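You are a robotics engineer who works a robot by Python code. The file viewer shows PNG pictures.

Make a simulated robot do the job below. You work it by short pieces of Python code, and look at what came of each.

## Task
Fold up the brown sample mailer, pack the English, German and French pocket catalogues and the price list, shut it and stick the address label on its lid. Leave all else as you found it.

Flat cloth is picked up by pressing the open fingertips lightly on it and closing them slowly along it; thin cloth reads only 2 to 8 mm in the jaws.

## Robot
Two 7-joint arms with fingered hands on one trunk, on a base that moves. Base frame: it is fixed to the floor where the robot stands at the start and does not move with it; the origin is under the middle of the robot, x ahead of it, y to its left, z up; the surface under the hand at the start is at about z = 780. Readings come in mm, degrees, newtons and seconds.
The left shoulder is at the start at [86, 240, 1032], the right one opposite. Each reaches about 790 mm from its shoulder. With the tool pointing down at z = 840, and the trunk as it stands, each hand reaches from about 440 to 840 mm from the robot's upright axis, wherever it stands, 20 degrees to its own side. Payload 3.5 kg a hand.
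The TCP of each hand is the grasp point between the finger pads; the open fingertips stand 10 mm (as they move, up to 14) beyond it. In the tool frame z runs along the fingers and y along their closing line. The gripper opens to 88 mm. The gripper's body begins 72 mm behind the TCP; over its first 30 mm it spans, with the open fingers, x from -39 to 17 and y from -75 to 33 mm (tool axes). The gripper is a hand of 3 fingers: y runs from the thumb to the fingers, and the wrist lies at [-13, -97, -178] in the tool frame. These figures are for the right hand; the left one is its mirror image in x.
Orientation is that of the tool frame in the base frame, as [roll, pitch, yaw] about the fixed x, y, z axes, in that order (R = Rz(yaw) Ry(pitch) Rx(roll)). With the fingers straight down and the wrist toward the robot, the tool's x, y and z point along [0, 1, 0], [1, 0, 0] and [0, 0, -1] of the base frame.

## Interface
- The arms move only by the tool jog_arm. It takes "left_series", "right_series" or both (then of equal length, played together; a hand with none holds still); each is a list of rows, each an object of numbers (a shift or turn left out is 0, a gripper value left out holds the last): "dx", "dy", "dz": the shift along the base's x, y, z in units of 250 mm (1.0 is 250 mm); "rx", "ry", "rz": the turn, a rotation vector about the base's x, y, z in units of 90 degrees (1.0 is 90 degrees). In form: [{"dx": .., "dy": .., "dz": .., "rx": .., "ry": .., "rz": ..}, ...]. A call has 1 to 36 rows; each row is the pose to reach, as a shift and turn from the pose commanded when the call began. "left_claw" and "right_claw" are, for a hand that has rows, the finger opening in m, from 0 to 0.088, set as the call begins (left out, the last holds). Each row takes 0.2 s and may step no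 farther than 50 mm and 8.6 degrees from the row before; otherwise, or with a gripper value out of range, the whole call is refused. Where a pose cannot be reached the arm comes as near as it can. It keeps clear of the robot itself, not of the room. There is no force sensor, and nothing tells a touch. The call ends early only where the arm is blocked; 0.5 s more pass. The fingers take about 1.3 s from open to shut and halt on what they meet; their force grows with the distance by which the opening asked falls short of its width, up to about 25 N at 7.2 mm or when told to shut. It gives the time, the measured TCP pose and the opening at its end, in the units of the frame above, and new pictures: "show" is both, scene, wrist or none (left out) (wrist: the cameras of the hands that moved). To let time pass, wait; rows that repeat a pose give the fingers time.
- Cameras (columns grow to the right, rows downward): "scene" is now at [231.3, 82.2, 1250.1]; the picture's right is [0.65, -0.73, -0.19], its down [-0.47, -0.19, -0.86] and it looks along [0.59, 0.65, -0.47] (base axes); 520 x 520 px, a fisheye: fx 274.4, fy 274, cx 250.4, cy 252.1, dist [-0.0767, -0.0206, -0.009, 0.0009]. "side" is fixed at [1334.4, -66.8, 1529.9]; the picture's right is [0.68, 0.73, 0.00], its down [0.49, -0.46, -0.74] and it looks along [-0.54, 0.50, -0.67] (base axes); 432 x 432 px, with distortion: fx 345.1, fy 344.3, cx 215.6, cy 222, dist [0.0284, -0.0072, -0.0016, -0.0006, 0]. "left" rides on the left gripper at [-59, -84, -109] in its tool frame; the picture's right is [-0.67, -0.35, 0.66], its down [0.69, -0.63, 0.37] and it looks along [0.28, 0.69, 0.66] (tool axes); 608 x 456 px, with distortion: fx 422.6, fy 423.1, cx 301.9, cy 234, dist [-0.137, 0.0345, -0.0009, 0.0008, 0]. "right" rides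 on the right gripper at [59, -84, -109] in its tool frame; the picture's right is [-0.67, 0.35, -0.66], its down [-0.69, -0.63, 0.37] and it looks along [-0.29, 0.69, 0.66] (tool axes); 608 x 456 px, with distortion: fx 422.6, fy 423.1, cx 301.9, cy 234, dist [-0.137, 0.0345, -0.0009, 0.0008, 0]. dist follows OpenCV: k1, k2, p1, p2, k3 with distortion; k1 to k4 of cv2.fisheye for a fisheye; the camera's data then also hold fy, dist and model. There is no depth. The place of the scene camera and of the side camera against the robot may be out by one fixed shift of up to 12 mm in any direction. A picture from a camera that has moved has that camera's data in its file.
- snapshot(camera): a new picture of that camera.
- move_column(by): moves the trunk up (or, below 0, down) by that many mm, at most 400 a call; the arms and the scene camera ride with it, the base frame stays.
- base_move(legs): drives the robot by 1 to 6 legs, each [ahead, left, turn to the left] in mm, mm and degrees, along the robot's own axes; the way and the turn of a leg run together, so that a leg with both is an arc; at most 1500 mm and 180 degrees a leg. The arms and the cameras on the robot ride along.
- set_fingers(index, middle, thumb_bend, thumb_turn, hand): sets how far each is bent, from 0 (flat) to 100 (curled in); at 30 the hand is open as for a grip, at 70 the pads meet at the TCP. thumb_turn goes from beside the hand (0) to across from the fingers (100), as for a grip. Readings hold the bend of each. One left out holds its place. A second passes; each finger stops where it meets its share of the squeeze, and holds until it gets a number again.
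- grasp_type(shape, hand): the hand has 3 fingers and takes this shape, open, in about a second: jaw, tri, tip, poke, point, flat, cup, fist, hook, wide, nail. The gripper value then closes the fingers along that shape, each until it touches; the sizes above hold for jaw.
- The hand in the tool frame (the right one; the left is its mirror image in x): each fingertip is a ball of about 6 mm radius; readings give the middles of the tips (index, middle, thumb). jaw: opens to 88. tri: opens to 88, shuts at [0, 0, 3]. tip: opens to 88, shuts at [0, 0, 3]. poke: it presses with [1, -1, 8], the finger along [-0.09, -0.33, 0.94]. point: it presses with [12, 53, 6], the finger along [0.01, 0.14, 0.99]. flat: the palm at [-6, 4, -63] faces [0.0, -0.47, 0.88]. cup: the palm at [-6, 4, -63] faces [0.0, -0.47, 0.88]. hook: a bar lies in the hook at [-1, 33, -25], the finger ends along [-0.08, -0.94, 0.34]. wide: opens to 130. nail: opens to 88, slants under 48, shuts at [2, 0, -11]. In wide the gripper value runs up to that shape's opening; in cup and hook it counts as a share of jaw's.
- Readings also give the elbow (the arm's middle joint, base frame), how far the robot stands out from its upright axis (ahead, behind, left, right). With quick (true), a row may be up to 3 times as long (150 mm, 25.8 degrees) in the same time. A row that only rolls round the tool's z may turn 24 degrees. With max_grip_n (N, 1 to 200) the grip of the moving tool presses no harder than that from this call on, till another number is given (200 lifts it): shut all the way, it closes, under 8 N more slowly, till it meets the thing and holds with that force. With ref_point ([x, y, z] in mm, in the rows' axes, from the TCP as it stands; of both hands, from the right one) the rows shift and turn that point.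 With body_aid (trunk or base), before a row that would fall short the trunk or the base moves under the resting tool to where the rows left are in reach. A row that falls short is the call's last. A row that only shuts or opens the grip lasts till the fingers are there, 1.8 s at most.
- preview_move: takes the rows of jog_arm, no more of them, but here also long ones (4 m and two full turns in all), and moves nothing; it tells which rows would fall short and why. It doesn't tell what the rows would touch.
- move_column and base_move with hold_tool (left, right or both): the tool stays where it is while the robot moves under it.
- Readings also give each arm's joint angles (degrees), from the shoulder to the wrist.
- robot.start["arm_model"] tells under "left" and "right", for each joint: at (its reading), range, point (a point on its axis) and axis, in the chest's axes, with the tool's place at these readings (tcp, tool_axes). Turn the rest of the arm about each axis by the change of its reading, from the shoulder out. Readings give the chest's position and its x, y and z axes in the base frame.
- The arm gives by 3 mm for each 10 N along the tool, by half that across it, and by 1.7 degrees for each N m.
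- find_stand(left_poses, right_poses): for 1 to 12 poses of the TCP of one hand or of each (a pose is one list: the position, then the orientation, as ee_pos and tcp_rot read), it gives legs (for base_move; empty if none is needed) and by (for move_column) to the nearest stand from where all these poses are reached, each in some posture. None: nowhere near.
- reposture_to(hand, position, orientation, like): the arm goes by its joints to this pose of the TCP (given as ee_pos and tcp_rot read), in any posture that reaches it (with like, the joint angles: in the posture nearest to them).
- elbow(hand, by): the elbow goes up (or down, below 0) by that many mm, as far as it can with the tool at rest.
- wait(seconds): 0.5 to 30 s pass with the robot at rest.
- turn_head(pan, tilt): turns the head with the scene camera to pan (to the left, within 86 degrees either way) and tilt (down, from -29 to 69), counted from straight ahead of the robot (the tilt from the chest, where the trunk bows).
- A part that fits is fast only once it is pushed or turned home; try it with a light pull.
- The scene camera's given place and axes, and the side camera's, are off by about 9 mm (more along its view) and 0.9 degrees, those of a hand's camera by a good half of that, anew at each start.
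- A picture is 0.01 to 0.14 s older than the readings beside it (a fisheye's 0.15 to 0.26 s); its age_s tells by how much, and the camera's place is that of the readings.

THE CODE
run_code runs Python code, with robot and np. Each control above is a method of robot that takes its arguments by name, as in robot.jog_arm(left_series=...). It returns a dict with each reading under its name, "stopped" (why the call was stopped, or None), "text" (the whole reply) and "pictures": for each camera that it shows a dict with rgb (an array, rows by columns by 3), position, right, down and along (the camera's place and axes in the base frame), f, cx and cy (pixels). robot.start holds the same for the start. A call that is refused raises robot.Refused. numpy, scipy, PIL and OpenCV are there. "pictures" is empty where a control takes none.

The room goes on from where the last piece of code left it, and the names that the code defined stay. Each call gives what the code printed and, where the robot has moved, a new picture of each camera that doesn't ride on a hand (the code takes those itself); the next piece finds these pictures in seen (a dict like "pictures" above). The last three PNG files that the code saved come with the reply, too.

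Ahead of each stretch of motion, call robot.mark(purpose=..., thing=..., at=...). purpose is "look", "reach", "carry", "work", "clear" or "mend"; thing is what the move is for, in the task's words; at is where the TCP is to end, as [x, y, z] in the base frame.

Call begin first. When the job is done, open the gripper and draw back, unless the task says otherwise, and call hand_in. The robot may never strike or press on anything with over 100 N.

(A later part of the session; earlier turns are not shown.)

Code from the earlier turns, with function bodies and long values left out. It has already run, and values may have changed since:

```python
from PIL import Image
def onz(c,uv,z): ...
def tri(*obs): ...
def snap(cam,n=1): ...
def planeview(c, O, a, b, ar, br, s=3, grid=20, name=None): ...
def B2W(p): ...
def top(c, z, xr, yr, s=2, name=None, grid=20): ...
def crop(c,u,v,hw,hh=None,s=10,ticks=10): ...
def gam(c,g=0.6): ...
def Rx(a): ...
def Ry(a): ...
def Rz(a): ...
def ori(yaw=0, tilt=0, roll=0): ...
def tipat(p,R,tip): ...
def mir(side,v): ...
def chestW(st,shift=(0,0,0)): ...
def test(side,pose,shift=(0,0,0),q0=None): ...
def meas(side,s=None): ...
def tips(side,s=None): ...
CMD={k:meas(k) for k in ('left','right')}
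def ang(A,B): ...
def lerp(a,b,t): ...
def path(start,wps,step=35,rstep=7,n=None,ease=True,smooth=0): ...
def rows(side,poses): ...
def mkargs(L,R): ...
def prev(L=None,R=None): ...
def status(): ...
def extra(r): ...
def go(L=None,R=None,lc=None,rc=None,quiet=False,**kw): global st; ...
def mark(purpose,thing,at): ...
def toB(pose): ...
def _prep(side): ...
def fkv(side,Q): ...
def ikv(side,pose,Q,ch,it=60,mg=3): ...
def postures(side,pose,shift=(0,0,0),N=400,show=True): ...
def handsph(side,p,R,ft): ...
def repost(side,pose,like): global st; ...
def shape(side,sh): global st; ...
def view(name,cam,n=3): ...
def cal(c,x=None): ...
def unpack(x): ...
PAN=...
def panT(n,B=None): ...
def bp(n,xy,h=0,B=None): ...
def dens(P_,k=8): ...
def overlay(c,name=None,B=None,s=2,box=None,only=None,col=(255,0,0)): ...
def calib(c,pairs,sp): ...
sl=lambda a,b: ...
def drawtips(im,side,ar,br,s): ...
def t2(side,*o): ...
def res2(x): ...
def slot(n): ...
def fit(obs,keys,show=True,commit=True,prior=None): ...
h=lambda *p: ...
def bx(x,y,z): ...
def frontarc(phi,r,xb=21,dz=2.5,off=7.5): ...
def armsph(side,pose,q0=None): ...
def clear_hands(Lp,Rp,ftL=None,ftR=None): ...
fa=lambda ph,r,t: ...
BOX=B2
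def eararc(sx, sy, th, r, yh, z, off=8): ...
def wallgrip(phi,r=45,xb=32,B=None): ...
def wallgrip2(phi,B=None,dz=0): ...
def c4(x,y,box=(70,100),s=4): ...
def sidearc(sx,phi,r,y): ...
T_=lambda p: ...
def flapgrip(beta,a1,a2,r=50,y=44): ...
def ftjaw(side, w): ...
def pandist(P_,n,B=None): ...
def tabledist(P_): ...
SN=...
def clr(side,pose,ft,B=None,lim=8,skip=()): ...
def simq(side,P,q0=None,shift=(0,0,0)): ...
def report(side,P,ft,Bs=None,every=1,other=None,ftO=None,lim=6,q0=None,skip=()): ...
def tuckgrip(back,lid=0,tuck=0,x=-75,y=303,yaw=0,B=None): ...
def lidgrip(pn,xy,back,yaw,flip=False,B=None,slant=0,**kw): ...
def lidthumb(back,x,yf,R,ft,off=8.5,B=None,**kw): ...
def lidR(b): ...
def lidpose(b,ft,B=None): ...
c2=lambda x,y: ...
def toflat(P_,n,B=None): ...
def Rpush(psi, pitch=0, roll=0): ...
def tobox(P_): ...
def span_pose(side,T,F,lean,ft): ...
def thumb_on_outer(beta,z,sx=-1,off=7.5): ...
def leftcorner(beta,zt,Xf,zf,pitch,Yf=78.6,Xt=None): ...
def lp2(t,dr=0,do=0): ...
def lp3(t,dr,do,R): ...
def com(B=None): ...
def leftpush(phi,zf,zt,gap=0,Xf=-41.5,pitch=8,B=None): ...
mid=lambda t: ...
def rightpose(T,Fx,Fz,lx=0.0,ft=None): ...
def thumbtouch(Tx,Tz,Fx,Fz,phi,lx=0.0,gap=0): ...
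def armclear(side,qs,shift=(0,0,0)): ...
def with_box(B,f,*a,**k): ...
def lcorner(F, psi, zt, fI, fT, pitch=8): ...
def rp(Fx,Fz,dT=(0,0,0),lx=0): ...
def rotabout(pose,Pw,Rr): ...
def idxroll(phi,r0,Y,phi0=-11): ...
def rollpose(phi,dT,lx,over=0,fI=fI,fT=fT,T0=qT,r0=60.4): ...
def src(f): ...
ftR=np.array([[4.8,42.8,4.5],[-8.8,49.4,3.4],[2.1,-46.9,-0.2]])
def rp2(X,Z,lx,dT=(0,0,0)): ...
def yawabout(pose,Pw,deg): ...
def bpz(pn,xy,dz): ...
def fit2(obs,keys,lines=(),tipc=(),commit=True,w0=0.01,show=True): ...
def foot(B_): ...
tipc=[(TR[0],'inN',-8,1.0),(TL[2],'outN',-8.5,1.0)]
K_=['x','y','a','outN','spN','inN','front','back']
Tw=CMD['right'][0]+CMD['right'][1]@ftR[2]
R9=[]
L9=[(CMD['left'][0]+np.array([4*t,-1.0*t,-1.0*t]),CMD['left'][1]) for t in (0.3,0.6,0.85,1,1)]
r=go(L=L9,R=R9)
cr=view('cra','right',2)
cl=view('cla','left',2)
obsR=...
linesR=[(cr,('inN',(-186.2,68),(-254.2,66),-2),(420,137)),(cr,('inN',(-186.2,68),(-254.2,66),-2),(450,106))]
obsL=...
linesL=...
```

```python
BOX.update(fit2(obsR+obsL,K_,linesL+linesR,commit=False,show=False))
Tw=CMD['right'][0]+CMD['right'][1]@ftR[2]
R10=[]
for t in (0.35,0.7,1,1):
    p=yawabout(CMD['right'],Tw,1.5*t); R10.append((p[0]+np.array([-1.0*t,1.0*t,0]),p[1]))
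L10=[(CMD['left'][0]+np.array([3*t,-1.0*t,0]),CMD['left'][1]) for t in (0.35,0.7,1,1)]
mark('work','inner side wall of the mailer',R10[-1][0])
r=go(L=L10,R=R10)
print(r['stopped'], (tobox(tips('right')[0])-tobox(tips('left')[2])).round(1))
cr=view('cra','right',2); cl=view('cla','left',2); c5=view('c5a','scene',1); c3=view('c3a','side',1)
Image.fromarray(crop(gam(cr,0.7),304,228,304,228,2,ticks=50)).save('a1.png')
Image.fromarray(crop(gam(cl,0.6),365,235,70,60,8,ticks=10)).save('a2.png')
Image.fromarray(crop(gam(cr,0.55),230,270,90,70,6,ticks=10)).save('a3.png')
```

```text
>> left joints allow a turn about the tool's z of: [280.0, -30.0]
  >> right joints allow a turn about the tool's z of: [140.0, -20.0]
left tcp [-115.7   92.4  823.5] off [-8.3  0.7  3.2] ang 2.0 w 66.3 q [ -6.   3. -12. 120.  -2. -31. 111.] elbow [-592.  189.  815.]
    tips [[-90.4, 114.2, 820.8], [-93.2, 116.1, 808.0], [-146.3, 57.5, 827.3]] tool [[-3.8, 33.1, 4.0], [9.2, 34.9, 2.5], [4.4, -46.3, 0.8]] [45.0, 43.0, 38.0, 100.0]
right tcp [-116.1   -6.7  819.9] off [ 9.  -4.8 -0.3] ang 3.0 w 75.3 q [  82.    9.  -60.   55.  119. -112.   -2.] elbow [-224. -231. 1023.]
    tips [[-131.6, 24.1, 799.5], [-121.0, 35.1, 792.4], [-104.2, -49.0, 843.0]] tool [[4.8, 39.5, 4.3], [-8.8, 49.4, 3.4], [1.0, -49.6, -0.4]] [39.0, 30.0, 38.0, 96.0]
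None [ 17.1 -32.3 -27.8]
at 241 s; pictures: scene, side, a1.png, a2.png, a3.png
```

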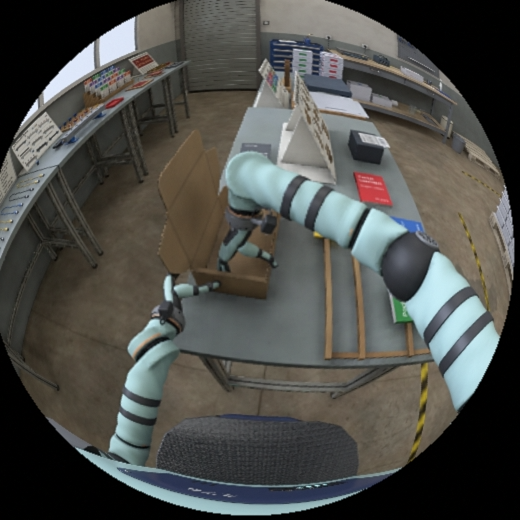

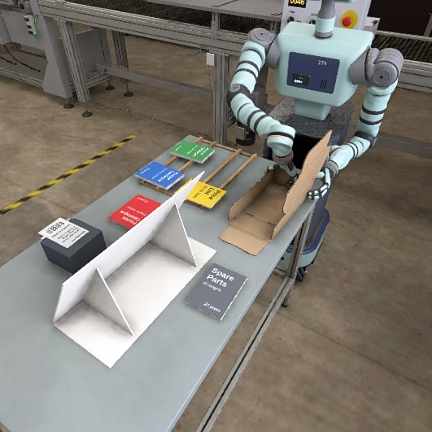

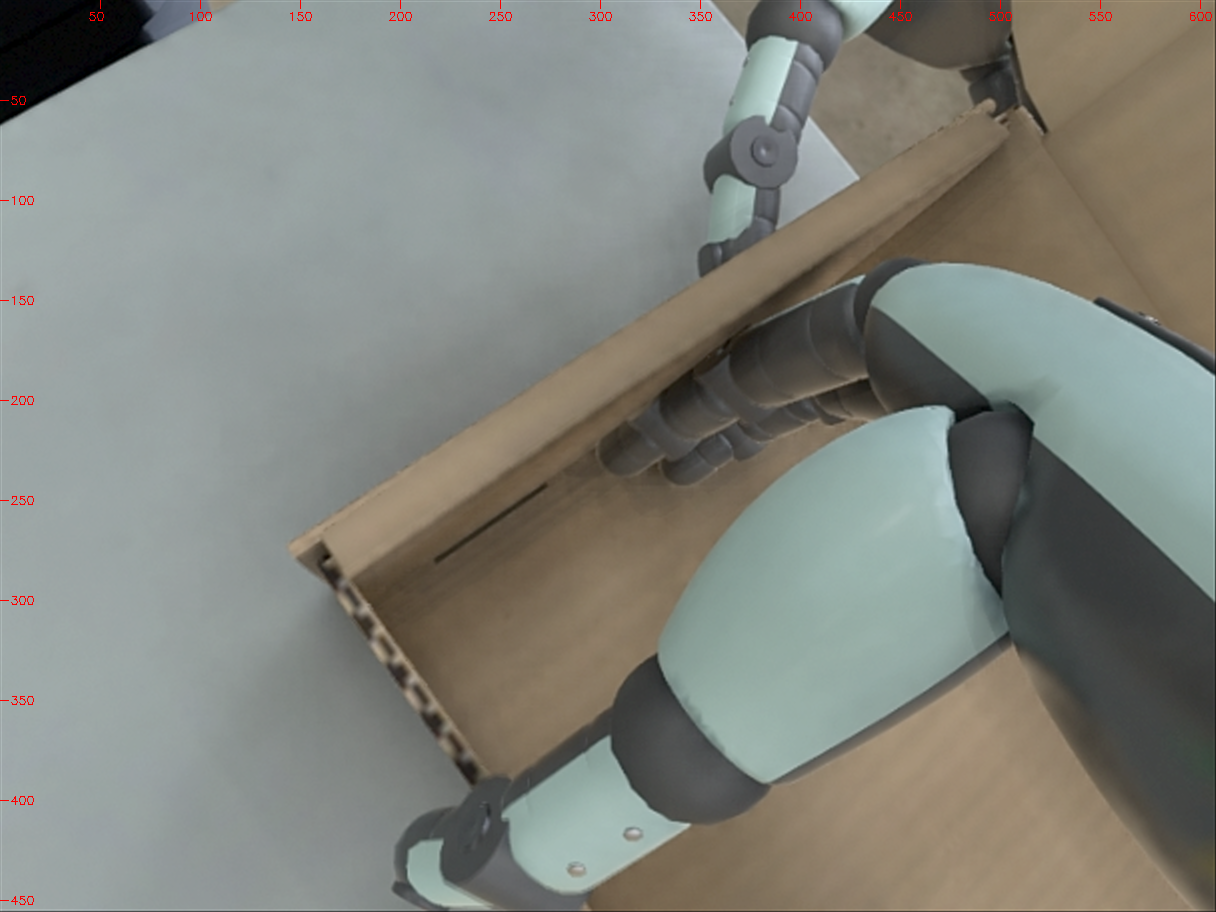

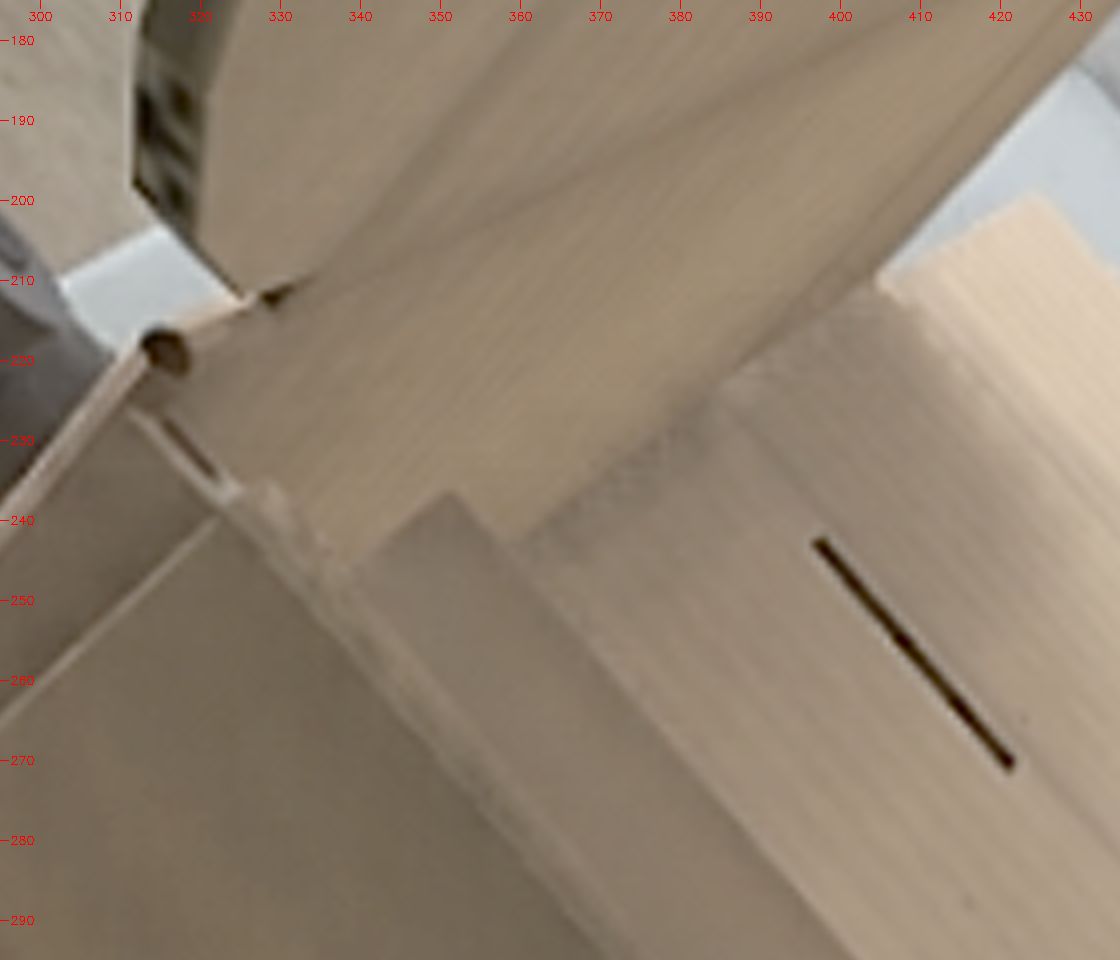

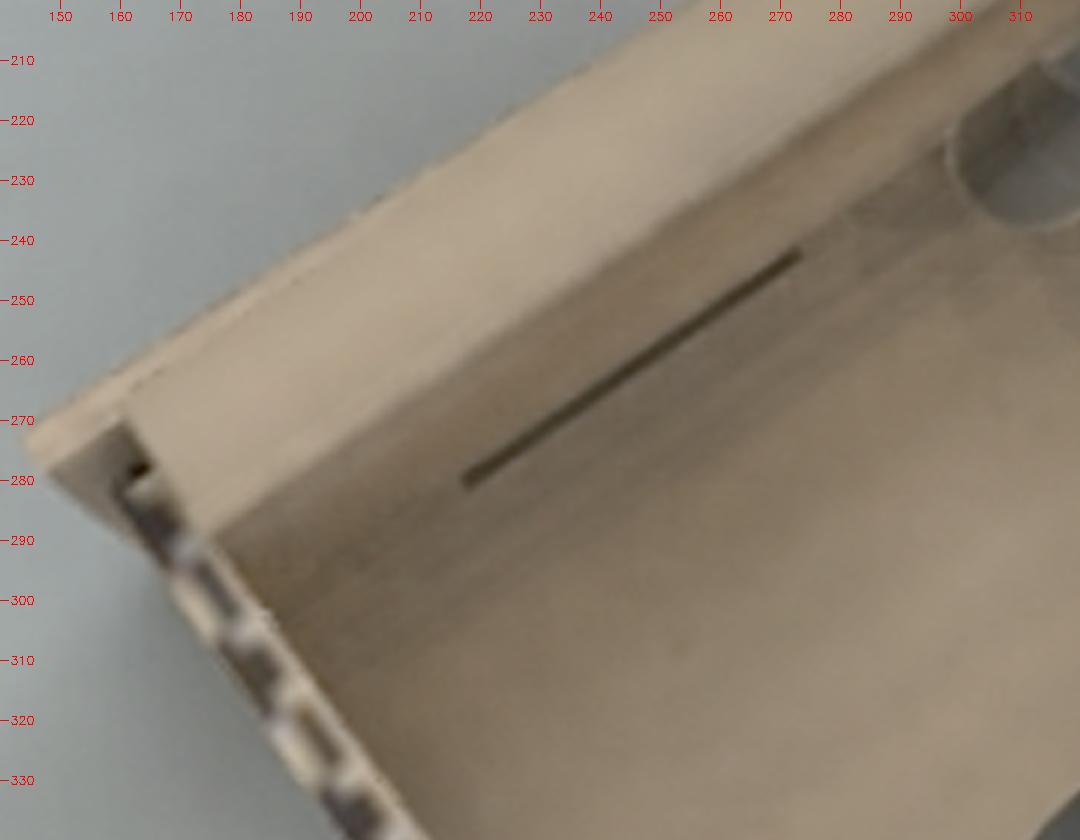

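```python
R11=[(CMD['right'][0]+np.array([0,0,-4.5*t]),CMD['right'][1]) for t in (0.35,0.7,1,1)]
mark('work','tabs of the mailer',R11[-1][0])
r=go(R=R11)
print(r['stopped'], (tobox(tips('right')[0])-tobox(tips('left')[2])).round(1))
cr=view('cra','right',2); cl=view('cla','left',2); c5=view('c5a','scene',1); c3=view('c3a','side',1)
Image.fromarray(crop(gam(cr,0.7),304,228,304,228,2,ticks=50)).save('a1.png')
Image.fromarray(crop(gam(cl,0.6),365,235,70,60,8,ticks=10)).save('a2.png')
Image.fromarray(crop(gam(cr,0.55),230,270,90,70,6,ticks=10)).save('a3.png')
```

```text
>> right joints allow a turn about the tool's z of: [140.0, -20.0]
left tcp [-115.8   92.1  823.7] off [-8.4  0.4  3.4] ang 2.1 w 66.3 q [ -6.   2. -12. 120.  -2. -31. 111.] elbow [-590.  191.  814.]
    tips [[-90.5, 113.9, 820.9], [-93.4, 115.8, 808.2], [-146.4, 57.2, 827.6]] tool [[-3.8, 33.1, 4.0], [9.2, 34.9, 2.5], [4.4, -46.3, 0.8]] [45.0, 43.0, 38.0, 100.0]
right tcp [-116.3   -6.4  819.4] off [ 8.8 -4.4  3.7] ang 3.2 w 75.9 q [  82.    9.  -60.   54.  119. -112.   -2.] elbow [-229. -230. 1028.]
    tips [[-131.1, 23.9, 800.5], [-121.0, 35.7, 792.3], [-103.0, -49.9, 841.7]] tool [[4.7, 38.1, 3.6], [-8.8, 49.4, 3.4], [-0.5, -50.7, 0.2]] [40.0, 30.0, 38.0, 96.0]
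None [ 17.6 -32.2 -27.1]
at 243 s; pictures: scene, side, a1.png, a2.png, a3.png
```

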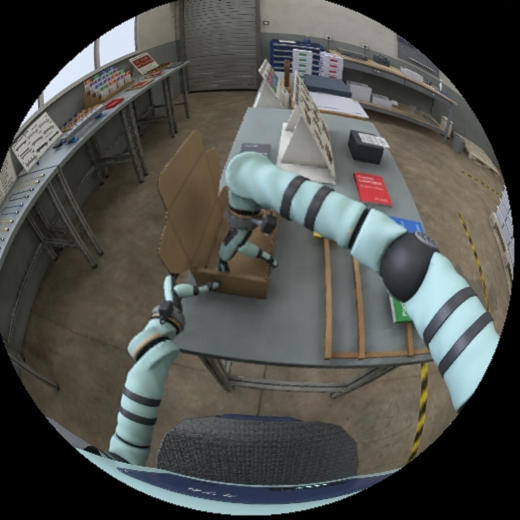

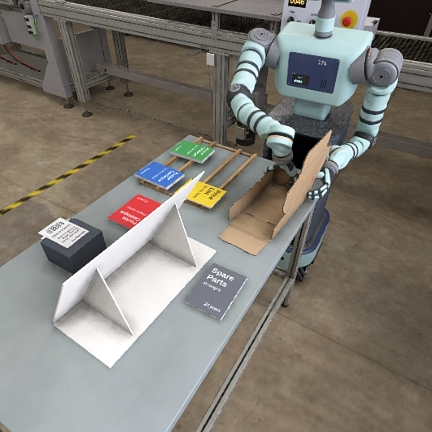

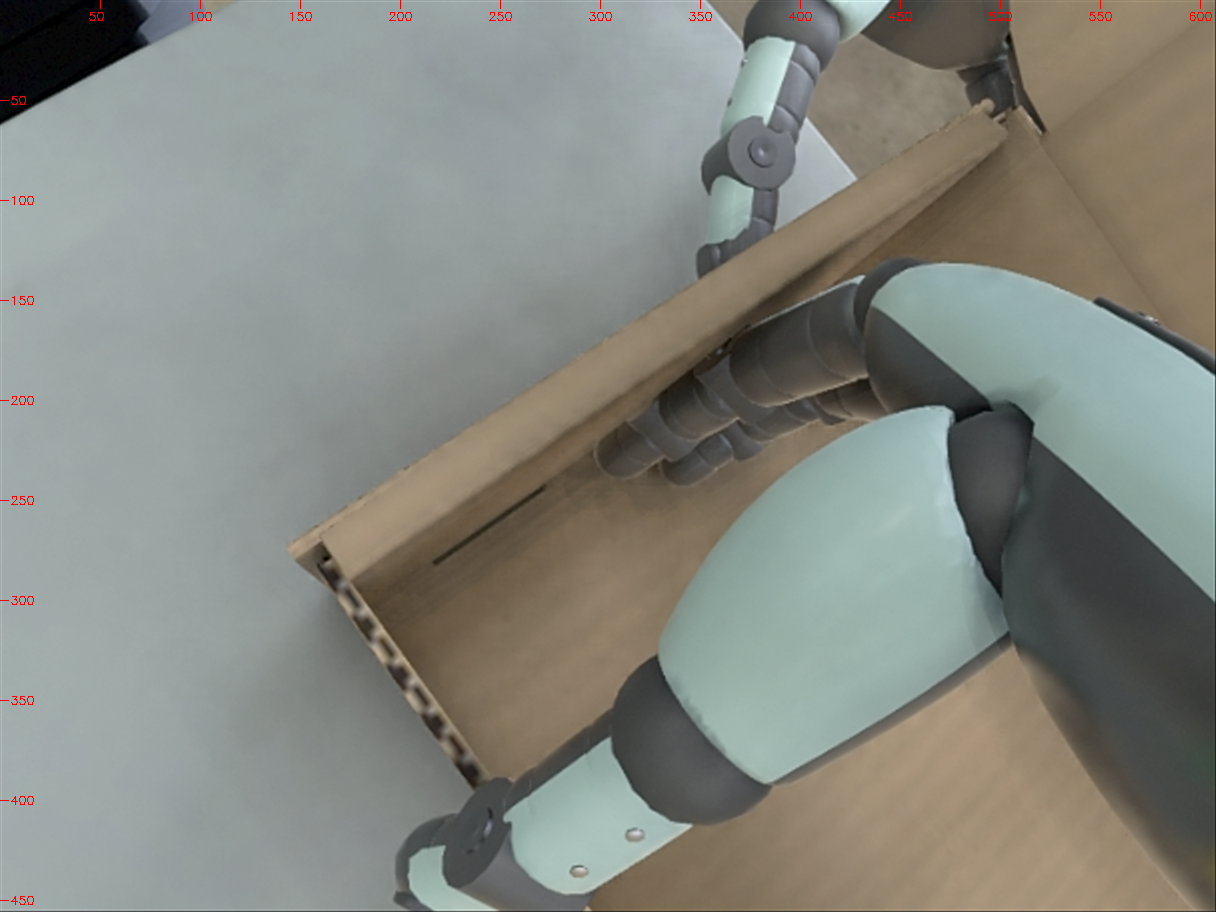

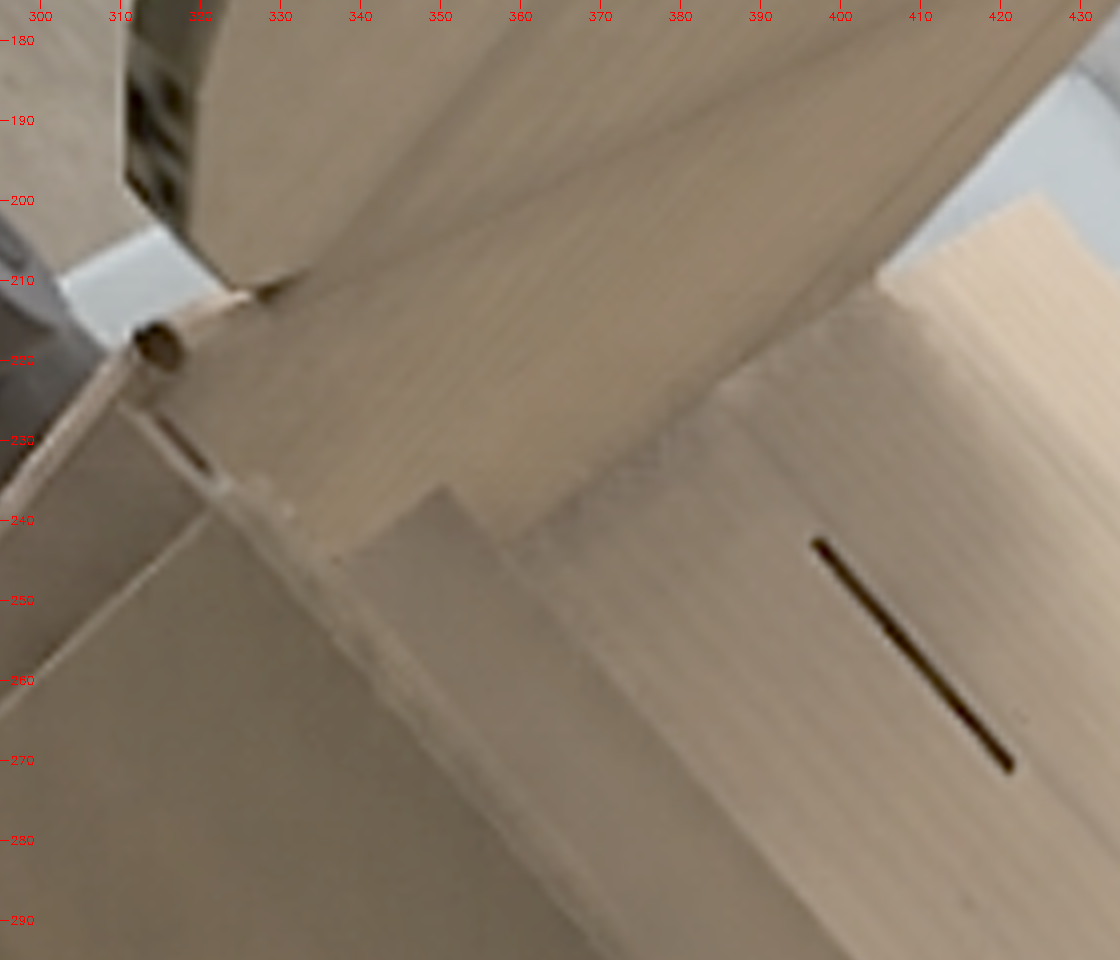

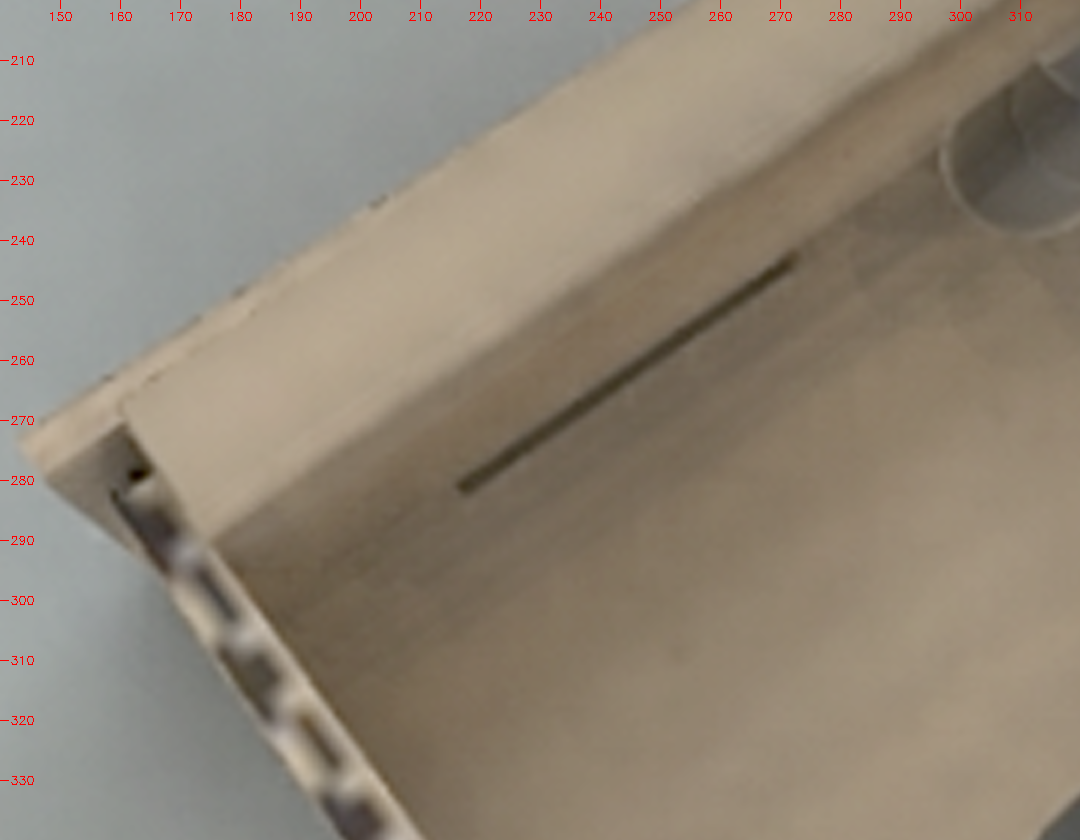

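```python
R12=[];L12=[]
Tw=CMD['right'][0]+CMD['right'][1]@ftR[2]
for t in (0.2,0.45,0.7,0.9,1,1):
    p=yawabout(CMD['right'],Tw,-5.5*t); R12.append((p[0]+np.array([10*t,-5.5*t,6*t]),p[1]))
    L12.append((CMD['left'][0]+np.array([-11*t,3.0*t,1.0*t]),CMD['left'][1]))
print(tobox(R12[-1][0]+ftR@R12[-1][1].T).round(1), tobox(L12[-1][0]+ftjaw('left',70)@L12[-1][1].T).round(1))
mark('clear','near side wall of the mailer',R12[-1][0])
r=go(L=L12,R=R12,lc=72)
cr=view('cra','right',2); cl=view('cla','left',2); c5=view('c5a','scene',1); c3=view('c3a','side',1)
Image.fromarray(crop(gam(cr,0.7),304,228,304,228,2,ticks=50)).save('a1.png')
Image.fromarray(crop(gam(cl,0.7),304,228,304,228,2,ticks=50)).save('a2.png')
Image.fromarray(crop(gam(cr,0.55),210,270,90,70,6,ticks=10)).save('a3.png')
```

```text
[[-92.4  -6.9  17.8]
 [-81.3   1.6  12. ]
 [-63.4 -80.2  60.9]] [[ -63.3   91.5   36.6]
 [ -65.3   90.9   22.7]
 [-111.3   26.2   45.7]]
  >> left joints allow a turn about the tool's z of: [280.0, -30.0]
  >> right joints allow a turn about the tool's z of: [140.0, -20.0]
left tcp [-119.5   93.4  821.8] off [-1.1 -1.3  0.5] ang 0.4 w 71.9 q [ -7.   0. -12. 120.  -5. -30. 110.] elbow [-602.  176.  817.]
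    tips [[-89.7, 123.7, 818.6], [-92.6, 123.2, 805.1], [-145.0, 59.8, 828.7]] tool [[-4.6, 42.3, 2.9], [9.2, 42.4, 3.0], [0.2, -42.7, 2.0]] [37.0, 37.0, 38.0, 98.0]
right tcp [-109.7   -7.1  823. ] off [ 1.6 -0.7  1.3] ang 0.9 w 74.3 q [  83.    9.  -60.   52.  120. -112.   -1.] elbow [-225. -229. 1032.]
    tips [[-128.1, 23.4, 805.1], [-112.4, 35.0, 795.7], [-96.0, -48.1, 842.3]] tool [[9.9, 38.5, 4.0], [-8.8, 49.4, 3.4], [-4.0, -47.1, 0.8]] [38.0, 30.0, 38.0, 99.0]
at 246 s; pictures: scene, side, a1.png, a2.png, a3.png
```

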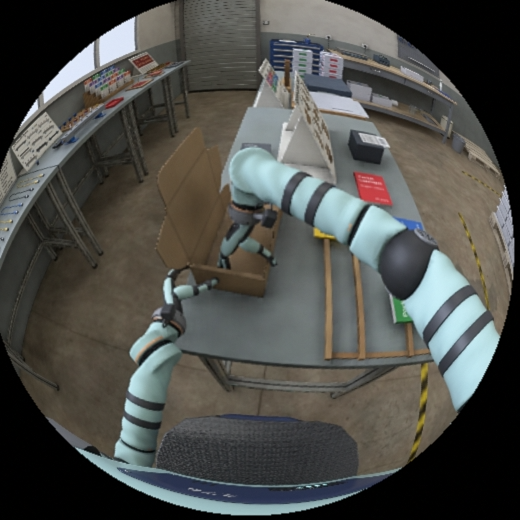

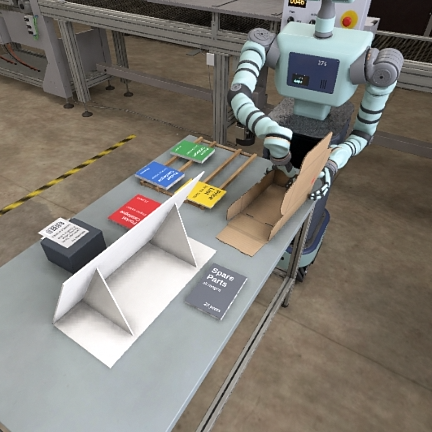

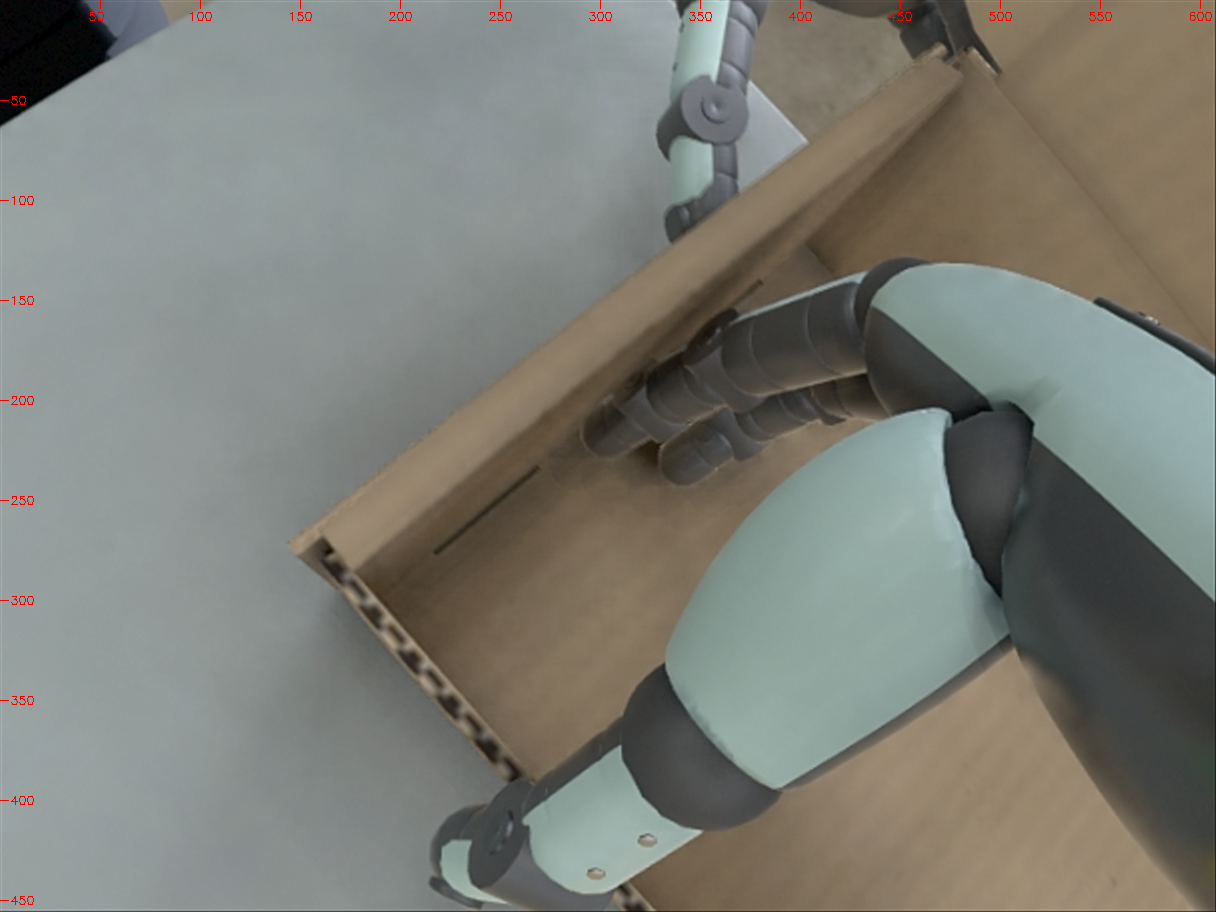

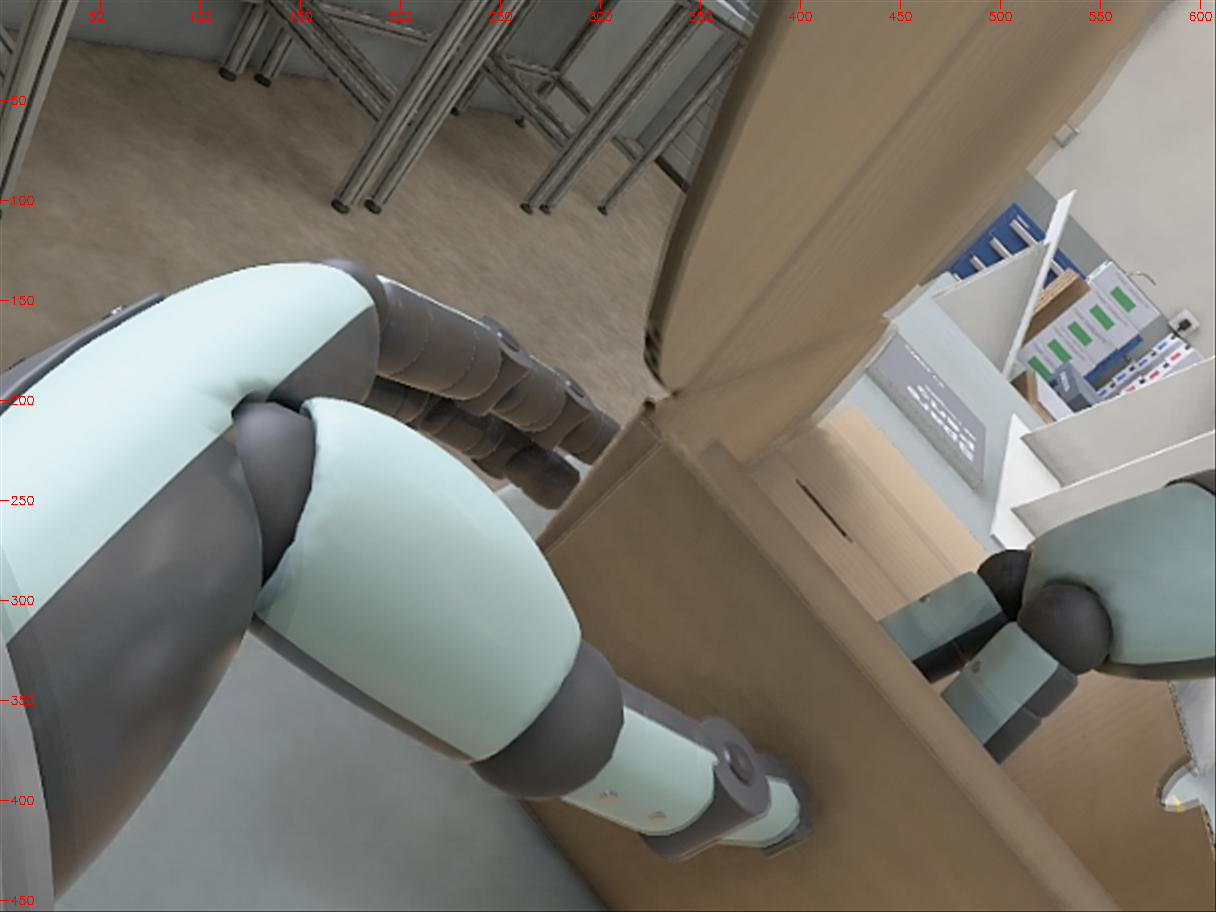

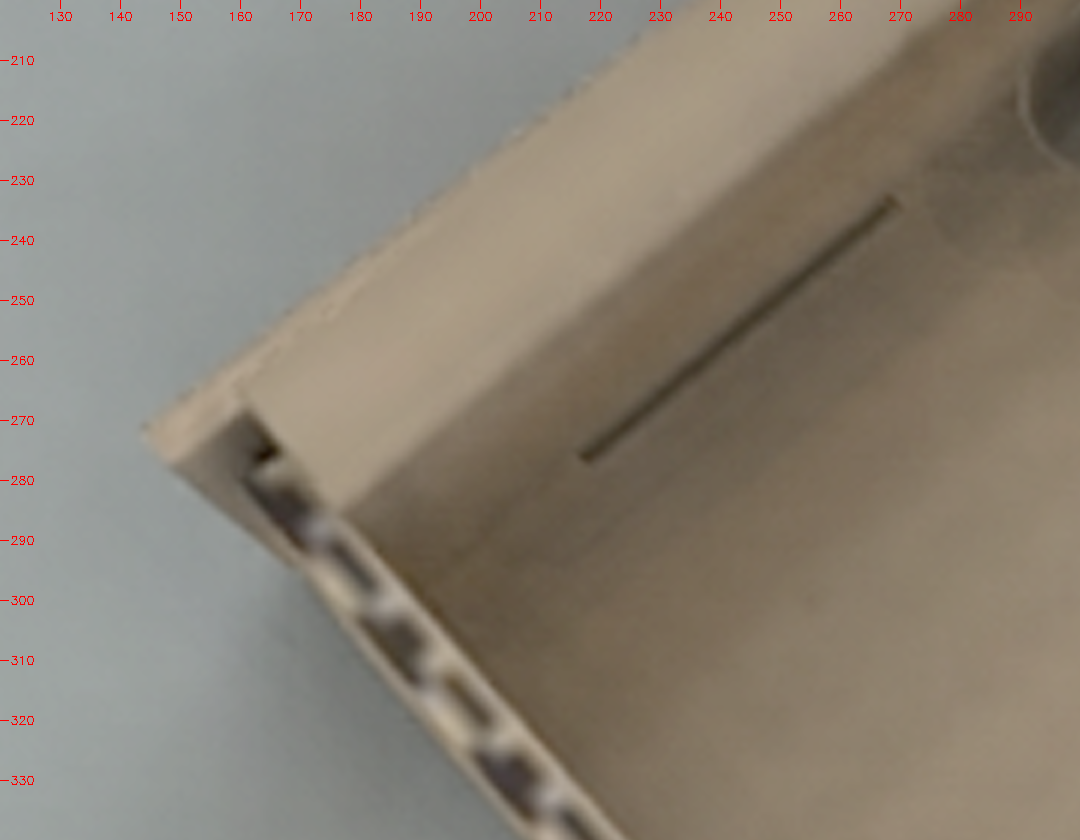

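```python
for k,v in PAN.items(): print(k,v)
print(SN)
for s_ in ('left','right'): print(s_,np.array(robot.start['arm_model'][s_]['range']).round().tolist())
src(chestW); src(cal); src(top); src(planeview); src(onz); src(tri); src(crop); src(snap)
```

```text
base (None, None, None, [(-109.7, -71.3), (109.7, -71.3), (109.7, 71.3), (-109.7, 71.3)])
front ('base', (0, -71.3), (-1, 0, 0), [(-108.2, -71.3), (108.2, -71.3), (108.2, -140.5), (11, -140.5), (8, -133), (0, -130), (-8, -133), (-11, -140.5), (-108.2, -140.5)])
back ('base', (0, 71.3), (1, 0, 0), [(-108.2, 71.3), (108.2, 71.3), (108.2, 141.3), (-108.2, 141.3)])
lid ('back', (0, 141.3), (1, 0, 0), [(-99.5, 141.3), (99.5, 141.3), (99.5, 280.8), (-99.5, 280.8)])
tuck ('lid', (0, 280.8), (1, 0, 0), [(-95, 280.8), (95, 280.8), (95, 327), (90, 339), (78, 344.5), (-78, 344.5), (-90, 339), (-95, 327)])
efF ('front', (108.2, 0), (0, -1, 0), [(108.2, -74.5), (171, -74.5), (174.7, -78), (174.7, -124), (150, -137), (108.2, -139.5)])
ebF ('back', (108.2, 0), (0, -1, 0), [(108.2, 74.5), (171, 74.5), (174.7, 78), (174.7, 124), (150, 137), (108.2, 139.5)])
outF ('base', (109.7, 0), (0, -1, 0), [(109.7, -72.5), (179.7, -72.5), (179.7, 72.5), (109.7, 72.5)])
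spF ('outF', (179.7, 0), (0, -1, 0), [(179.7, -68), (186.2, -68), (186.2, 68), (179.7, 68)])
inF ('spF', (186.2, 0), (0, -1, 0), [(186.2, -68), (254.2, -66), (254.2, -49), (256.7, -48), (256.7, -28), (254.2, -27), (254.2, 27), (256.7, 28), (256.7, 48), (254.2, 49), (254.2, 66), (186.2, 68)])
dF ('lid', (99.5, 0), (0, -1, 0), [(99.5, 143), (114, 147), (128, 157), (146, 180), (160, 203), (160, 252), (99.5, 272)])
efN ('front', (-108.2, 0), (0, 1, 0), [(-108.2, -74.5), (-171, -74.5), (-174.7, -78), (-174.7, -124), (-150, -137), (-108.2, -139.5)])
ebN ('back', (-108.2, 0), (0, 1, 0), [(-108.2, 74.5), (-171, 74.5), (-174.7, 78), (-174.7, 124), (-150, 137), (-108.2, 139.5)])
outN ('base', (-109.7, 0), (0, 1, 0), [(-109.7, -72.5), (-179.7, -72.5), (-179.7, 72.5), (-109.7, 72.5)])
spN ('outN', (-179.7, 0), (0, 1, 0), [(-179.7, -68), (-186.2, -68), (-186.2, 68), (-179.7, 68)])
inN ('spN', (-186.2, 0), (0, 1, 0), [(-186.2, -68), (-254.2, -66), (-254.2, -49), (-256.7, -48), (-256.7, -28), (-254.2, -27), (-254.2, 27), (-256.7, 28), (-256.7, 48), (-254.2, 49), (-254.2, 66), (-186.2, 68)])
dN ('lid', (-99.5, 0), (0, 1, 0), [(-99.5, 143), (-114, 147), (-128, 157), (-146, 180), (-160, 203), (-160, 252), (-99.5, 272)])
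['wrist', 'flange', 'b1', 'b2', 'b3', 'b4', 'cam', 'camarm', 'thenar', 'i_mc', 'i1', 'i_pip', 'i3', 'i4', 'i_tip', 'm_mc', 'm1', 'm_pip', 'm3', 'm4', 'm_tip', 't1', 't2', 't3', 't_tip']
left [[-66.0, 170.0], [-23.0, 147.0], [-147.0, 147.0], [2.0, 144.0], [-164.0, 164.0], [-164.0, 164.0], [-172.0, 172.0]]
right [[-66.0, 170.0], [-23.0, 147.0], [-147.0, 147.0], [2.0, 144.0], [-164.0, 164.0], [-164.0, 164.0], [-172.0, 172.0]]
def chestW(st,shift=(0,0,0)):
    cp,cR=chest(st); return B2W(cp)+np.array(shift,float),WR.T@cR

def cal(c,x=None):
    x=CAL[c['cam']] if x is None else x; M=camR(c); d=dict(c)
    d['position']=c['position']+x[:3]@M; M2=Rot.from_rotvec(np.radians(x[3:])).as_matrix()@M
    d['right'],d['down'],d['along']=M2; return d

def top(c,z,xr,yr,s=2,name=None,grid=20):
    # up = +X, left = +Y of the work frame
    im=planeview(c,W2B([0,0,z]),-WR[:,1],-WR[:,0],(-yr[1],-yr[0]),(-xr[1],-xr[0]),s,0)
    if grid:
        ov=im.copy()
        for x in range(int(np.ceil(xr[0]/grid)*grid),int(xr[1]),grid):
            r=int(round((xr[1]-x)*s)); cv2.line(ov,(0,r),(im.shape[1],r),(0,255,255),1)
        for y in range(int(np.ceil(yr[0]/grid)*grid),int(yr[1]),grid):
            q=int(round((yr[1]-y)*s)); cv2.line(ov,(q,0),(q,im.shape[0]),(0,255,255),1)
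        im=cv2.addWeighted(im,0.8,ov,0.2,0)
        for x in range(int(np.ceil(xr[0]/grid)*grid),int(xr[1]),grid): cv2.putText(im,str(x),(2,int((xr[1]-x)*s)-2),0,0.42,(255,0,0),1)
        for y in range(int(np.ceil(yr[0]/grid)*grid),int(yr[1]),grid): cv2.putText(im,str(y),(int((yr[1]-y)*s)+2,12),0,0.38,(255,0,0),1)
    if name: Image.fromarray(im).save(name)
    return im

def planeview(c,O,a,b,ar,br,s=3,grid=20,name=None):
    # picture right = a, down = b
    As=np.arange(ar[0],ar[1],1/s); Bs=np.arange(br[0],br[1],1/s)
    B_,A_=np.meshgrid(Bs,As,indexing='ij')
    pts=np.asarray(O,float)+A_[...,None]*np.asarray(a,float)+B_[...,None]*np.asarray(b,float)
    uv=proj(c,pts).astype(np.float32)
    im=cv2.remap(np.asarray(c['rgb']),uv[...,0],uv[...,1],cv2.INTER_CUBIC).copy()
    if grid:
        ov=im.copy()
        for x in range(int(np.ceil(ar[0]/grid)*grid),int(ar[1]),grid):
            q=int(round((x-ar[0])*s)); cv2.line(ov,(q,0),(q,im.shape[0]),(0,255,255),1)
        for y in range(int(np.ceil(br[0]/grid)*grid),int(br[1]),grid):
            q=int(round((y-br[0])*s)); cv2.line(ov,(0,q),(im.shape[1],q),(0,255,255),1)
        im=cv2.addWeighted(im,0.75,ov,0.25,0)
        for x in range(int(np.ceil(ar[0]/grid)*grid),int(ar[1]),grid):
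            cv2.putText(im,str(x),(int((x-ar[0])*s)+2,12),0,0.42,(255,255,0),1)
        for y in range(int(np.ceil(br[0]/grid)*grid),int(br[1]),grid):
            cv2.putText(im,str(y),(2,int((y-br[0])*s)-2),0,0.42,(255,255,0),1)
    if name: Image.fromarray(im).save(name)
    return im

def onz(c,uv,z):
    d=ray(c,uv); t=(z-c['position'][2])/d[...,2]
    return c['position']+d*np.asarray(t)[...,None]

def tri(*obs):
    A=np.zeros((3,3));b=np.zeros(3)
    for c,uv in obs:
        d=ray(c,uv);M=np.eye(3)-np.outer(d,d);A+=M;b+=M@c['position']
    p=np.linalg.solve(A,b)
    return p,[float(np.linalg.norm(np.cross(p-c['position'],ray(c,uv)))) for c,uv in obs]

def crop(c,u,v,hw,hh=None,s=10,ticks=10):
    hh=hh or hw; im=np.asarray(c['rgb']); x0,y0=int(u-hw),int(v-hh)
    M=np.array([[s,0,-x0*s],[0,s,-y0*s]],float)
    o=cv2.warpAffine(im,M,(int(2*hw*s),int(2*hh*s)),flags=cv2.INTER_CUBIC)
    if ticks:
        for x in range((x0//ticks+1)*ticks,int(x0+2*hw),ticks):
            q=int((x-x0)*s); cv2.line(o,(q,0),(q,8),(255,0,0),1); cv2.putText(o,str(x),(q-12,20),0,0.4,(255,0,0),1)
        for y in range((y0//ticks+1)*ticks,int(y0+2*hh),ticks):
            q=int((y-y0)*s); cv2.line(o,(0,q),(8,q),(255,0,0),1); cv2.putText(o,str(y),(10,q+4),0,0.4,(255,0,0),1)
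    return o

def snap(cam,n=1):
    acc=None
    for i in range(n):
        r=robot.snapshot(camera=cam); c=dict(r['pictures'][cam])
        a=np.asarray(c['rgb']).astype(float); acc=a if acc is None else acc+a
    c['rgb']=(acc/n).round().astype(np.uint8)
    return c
at 246 s; pictures: none, as the robot has not moved
```

```python
BOX.update(outN=89.5,spN=78,inN=102.5,back=87,front=91)
obsR=[(cr,('outN',(-179.7,-72.5),-1),(146.5,275)),(cr,('spN',(-186.2,-68),-1.5),(177,285)),(cr,('front',(-108.2,-140.5),-1),(163.5,277)),
(cr,('outN',(-179.7,72.5),-1),h(940,49)),(cr,('spN',(-186.2,68),-1.5),h(962,76)),(cr,('back',(-99.5,141.3),-1),h(998,73)),
(cr,('base',(-102.3,-53),0),(218,276.5)),(cr,('base',(-102.3,-23),0),(269.5,234)),(cr,('base',(-102.3,53),0),h(762,281))]
obsL=[(cl,('back',(-108.2,141.3),-1),h(650,403)),(cl,('outN',(-179.7,72.5),-1.5),h(663,441)),(cl,('spN',(-186.2,68),-2),h(715,440)),
(cl,('base',(104.3,53),0),h(797,480)),(cl,('base',(104.3,23),0),h(851,541))]
Bn=fit2(obsR+obsL,['x','y','a','front','back','dz','roll','pitch'],commit=False)
print(with_box(Bn,lambda:(tobox(tips('right')).round(1),tobox(tips('left')).round(1))))
overlay(c5,'a1.png',Bn,5,(130,110,350,340))
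overlay(c3,'a2.png',Bn,6,(200,110,390,290))
```

```text
{'x': -30.6, 'y': 31.9, 'a': -2.8, 'front': 91.4, 'back': 84.0, 'dz': 3.3, 'roll': 0.1, 'pitch': 0.3} resid [[1.1, 0.3], [-1.4, -3.4], [-1.8, -2.3], [-0.6, 2.2], [-4.2, 2.8], [-2.9, 4.9], [-1.1, 1.8], [-0.9, 1.0], [-0.7, 1.6], [-1.2, -2.2], [3.7, -4.4], [1.7, -1.9], [-2.4, -2.8], [-4.5, -4.9]] []
(array([[-96.9, -13.3,  22.7],
       [-81.8,  -1. ,  13.3],
       [-61.4, -83.2,  59.9]]), array([[ -63.5,   88.8,   36.2],
       [ -66.4,   88.1,   22.7],
       [-115.6,   22.2,   46.3]]))
at 246 s; pictures: a1.png, a2.png
```

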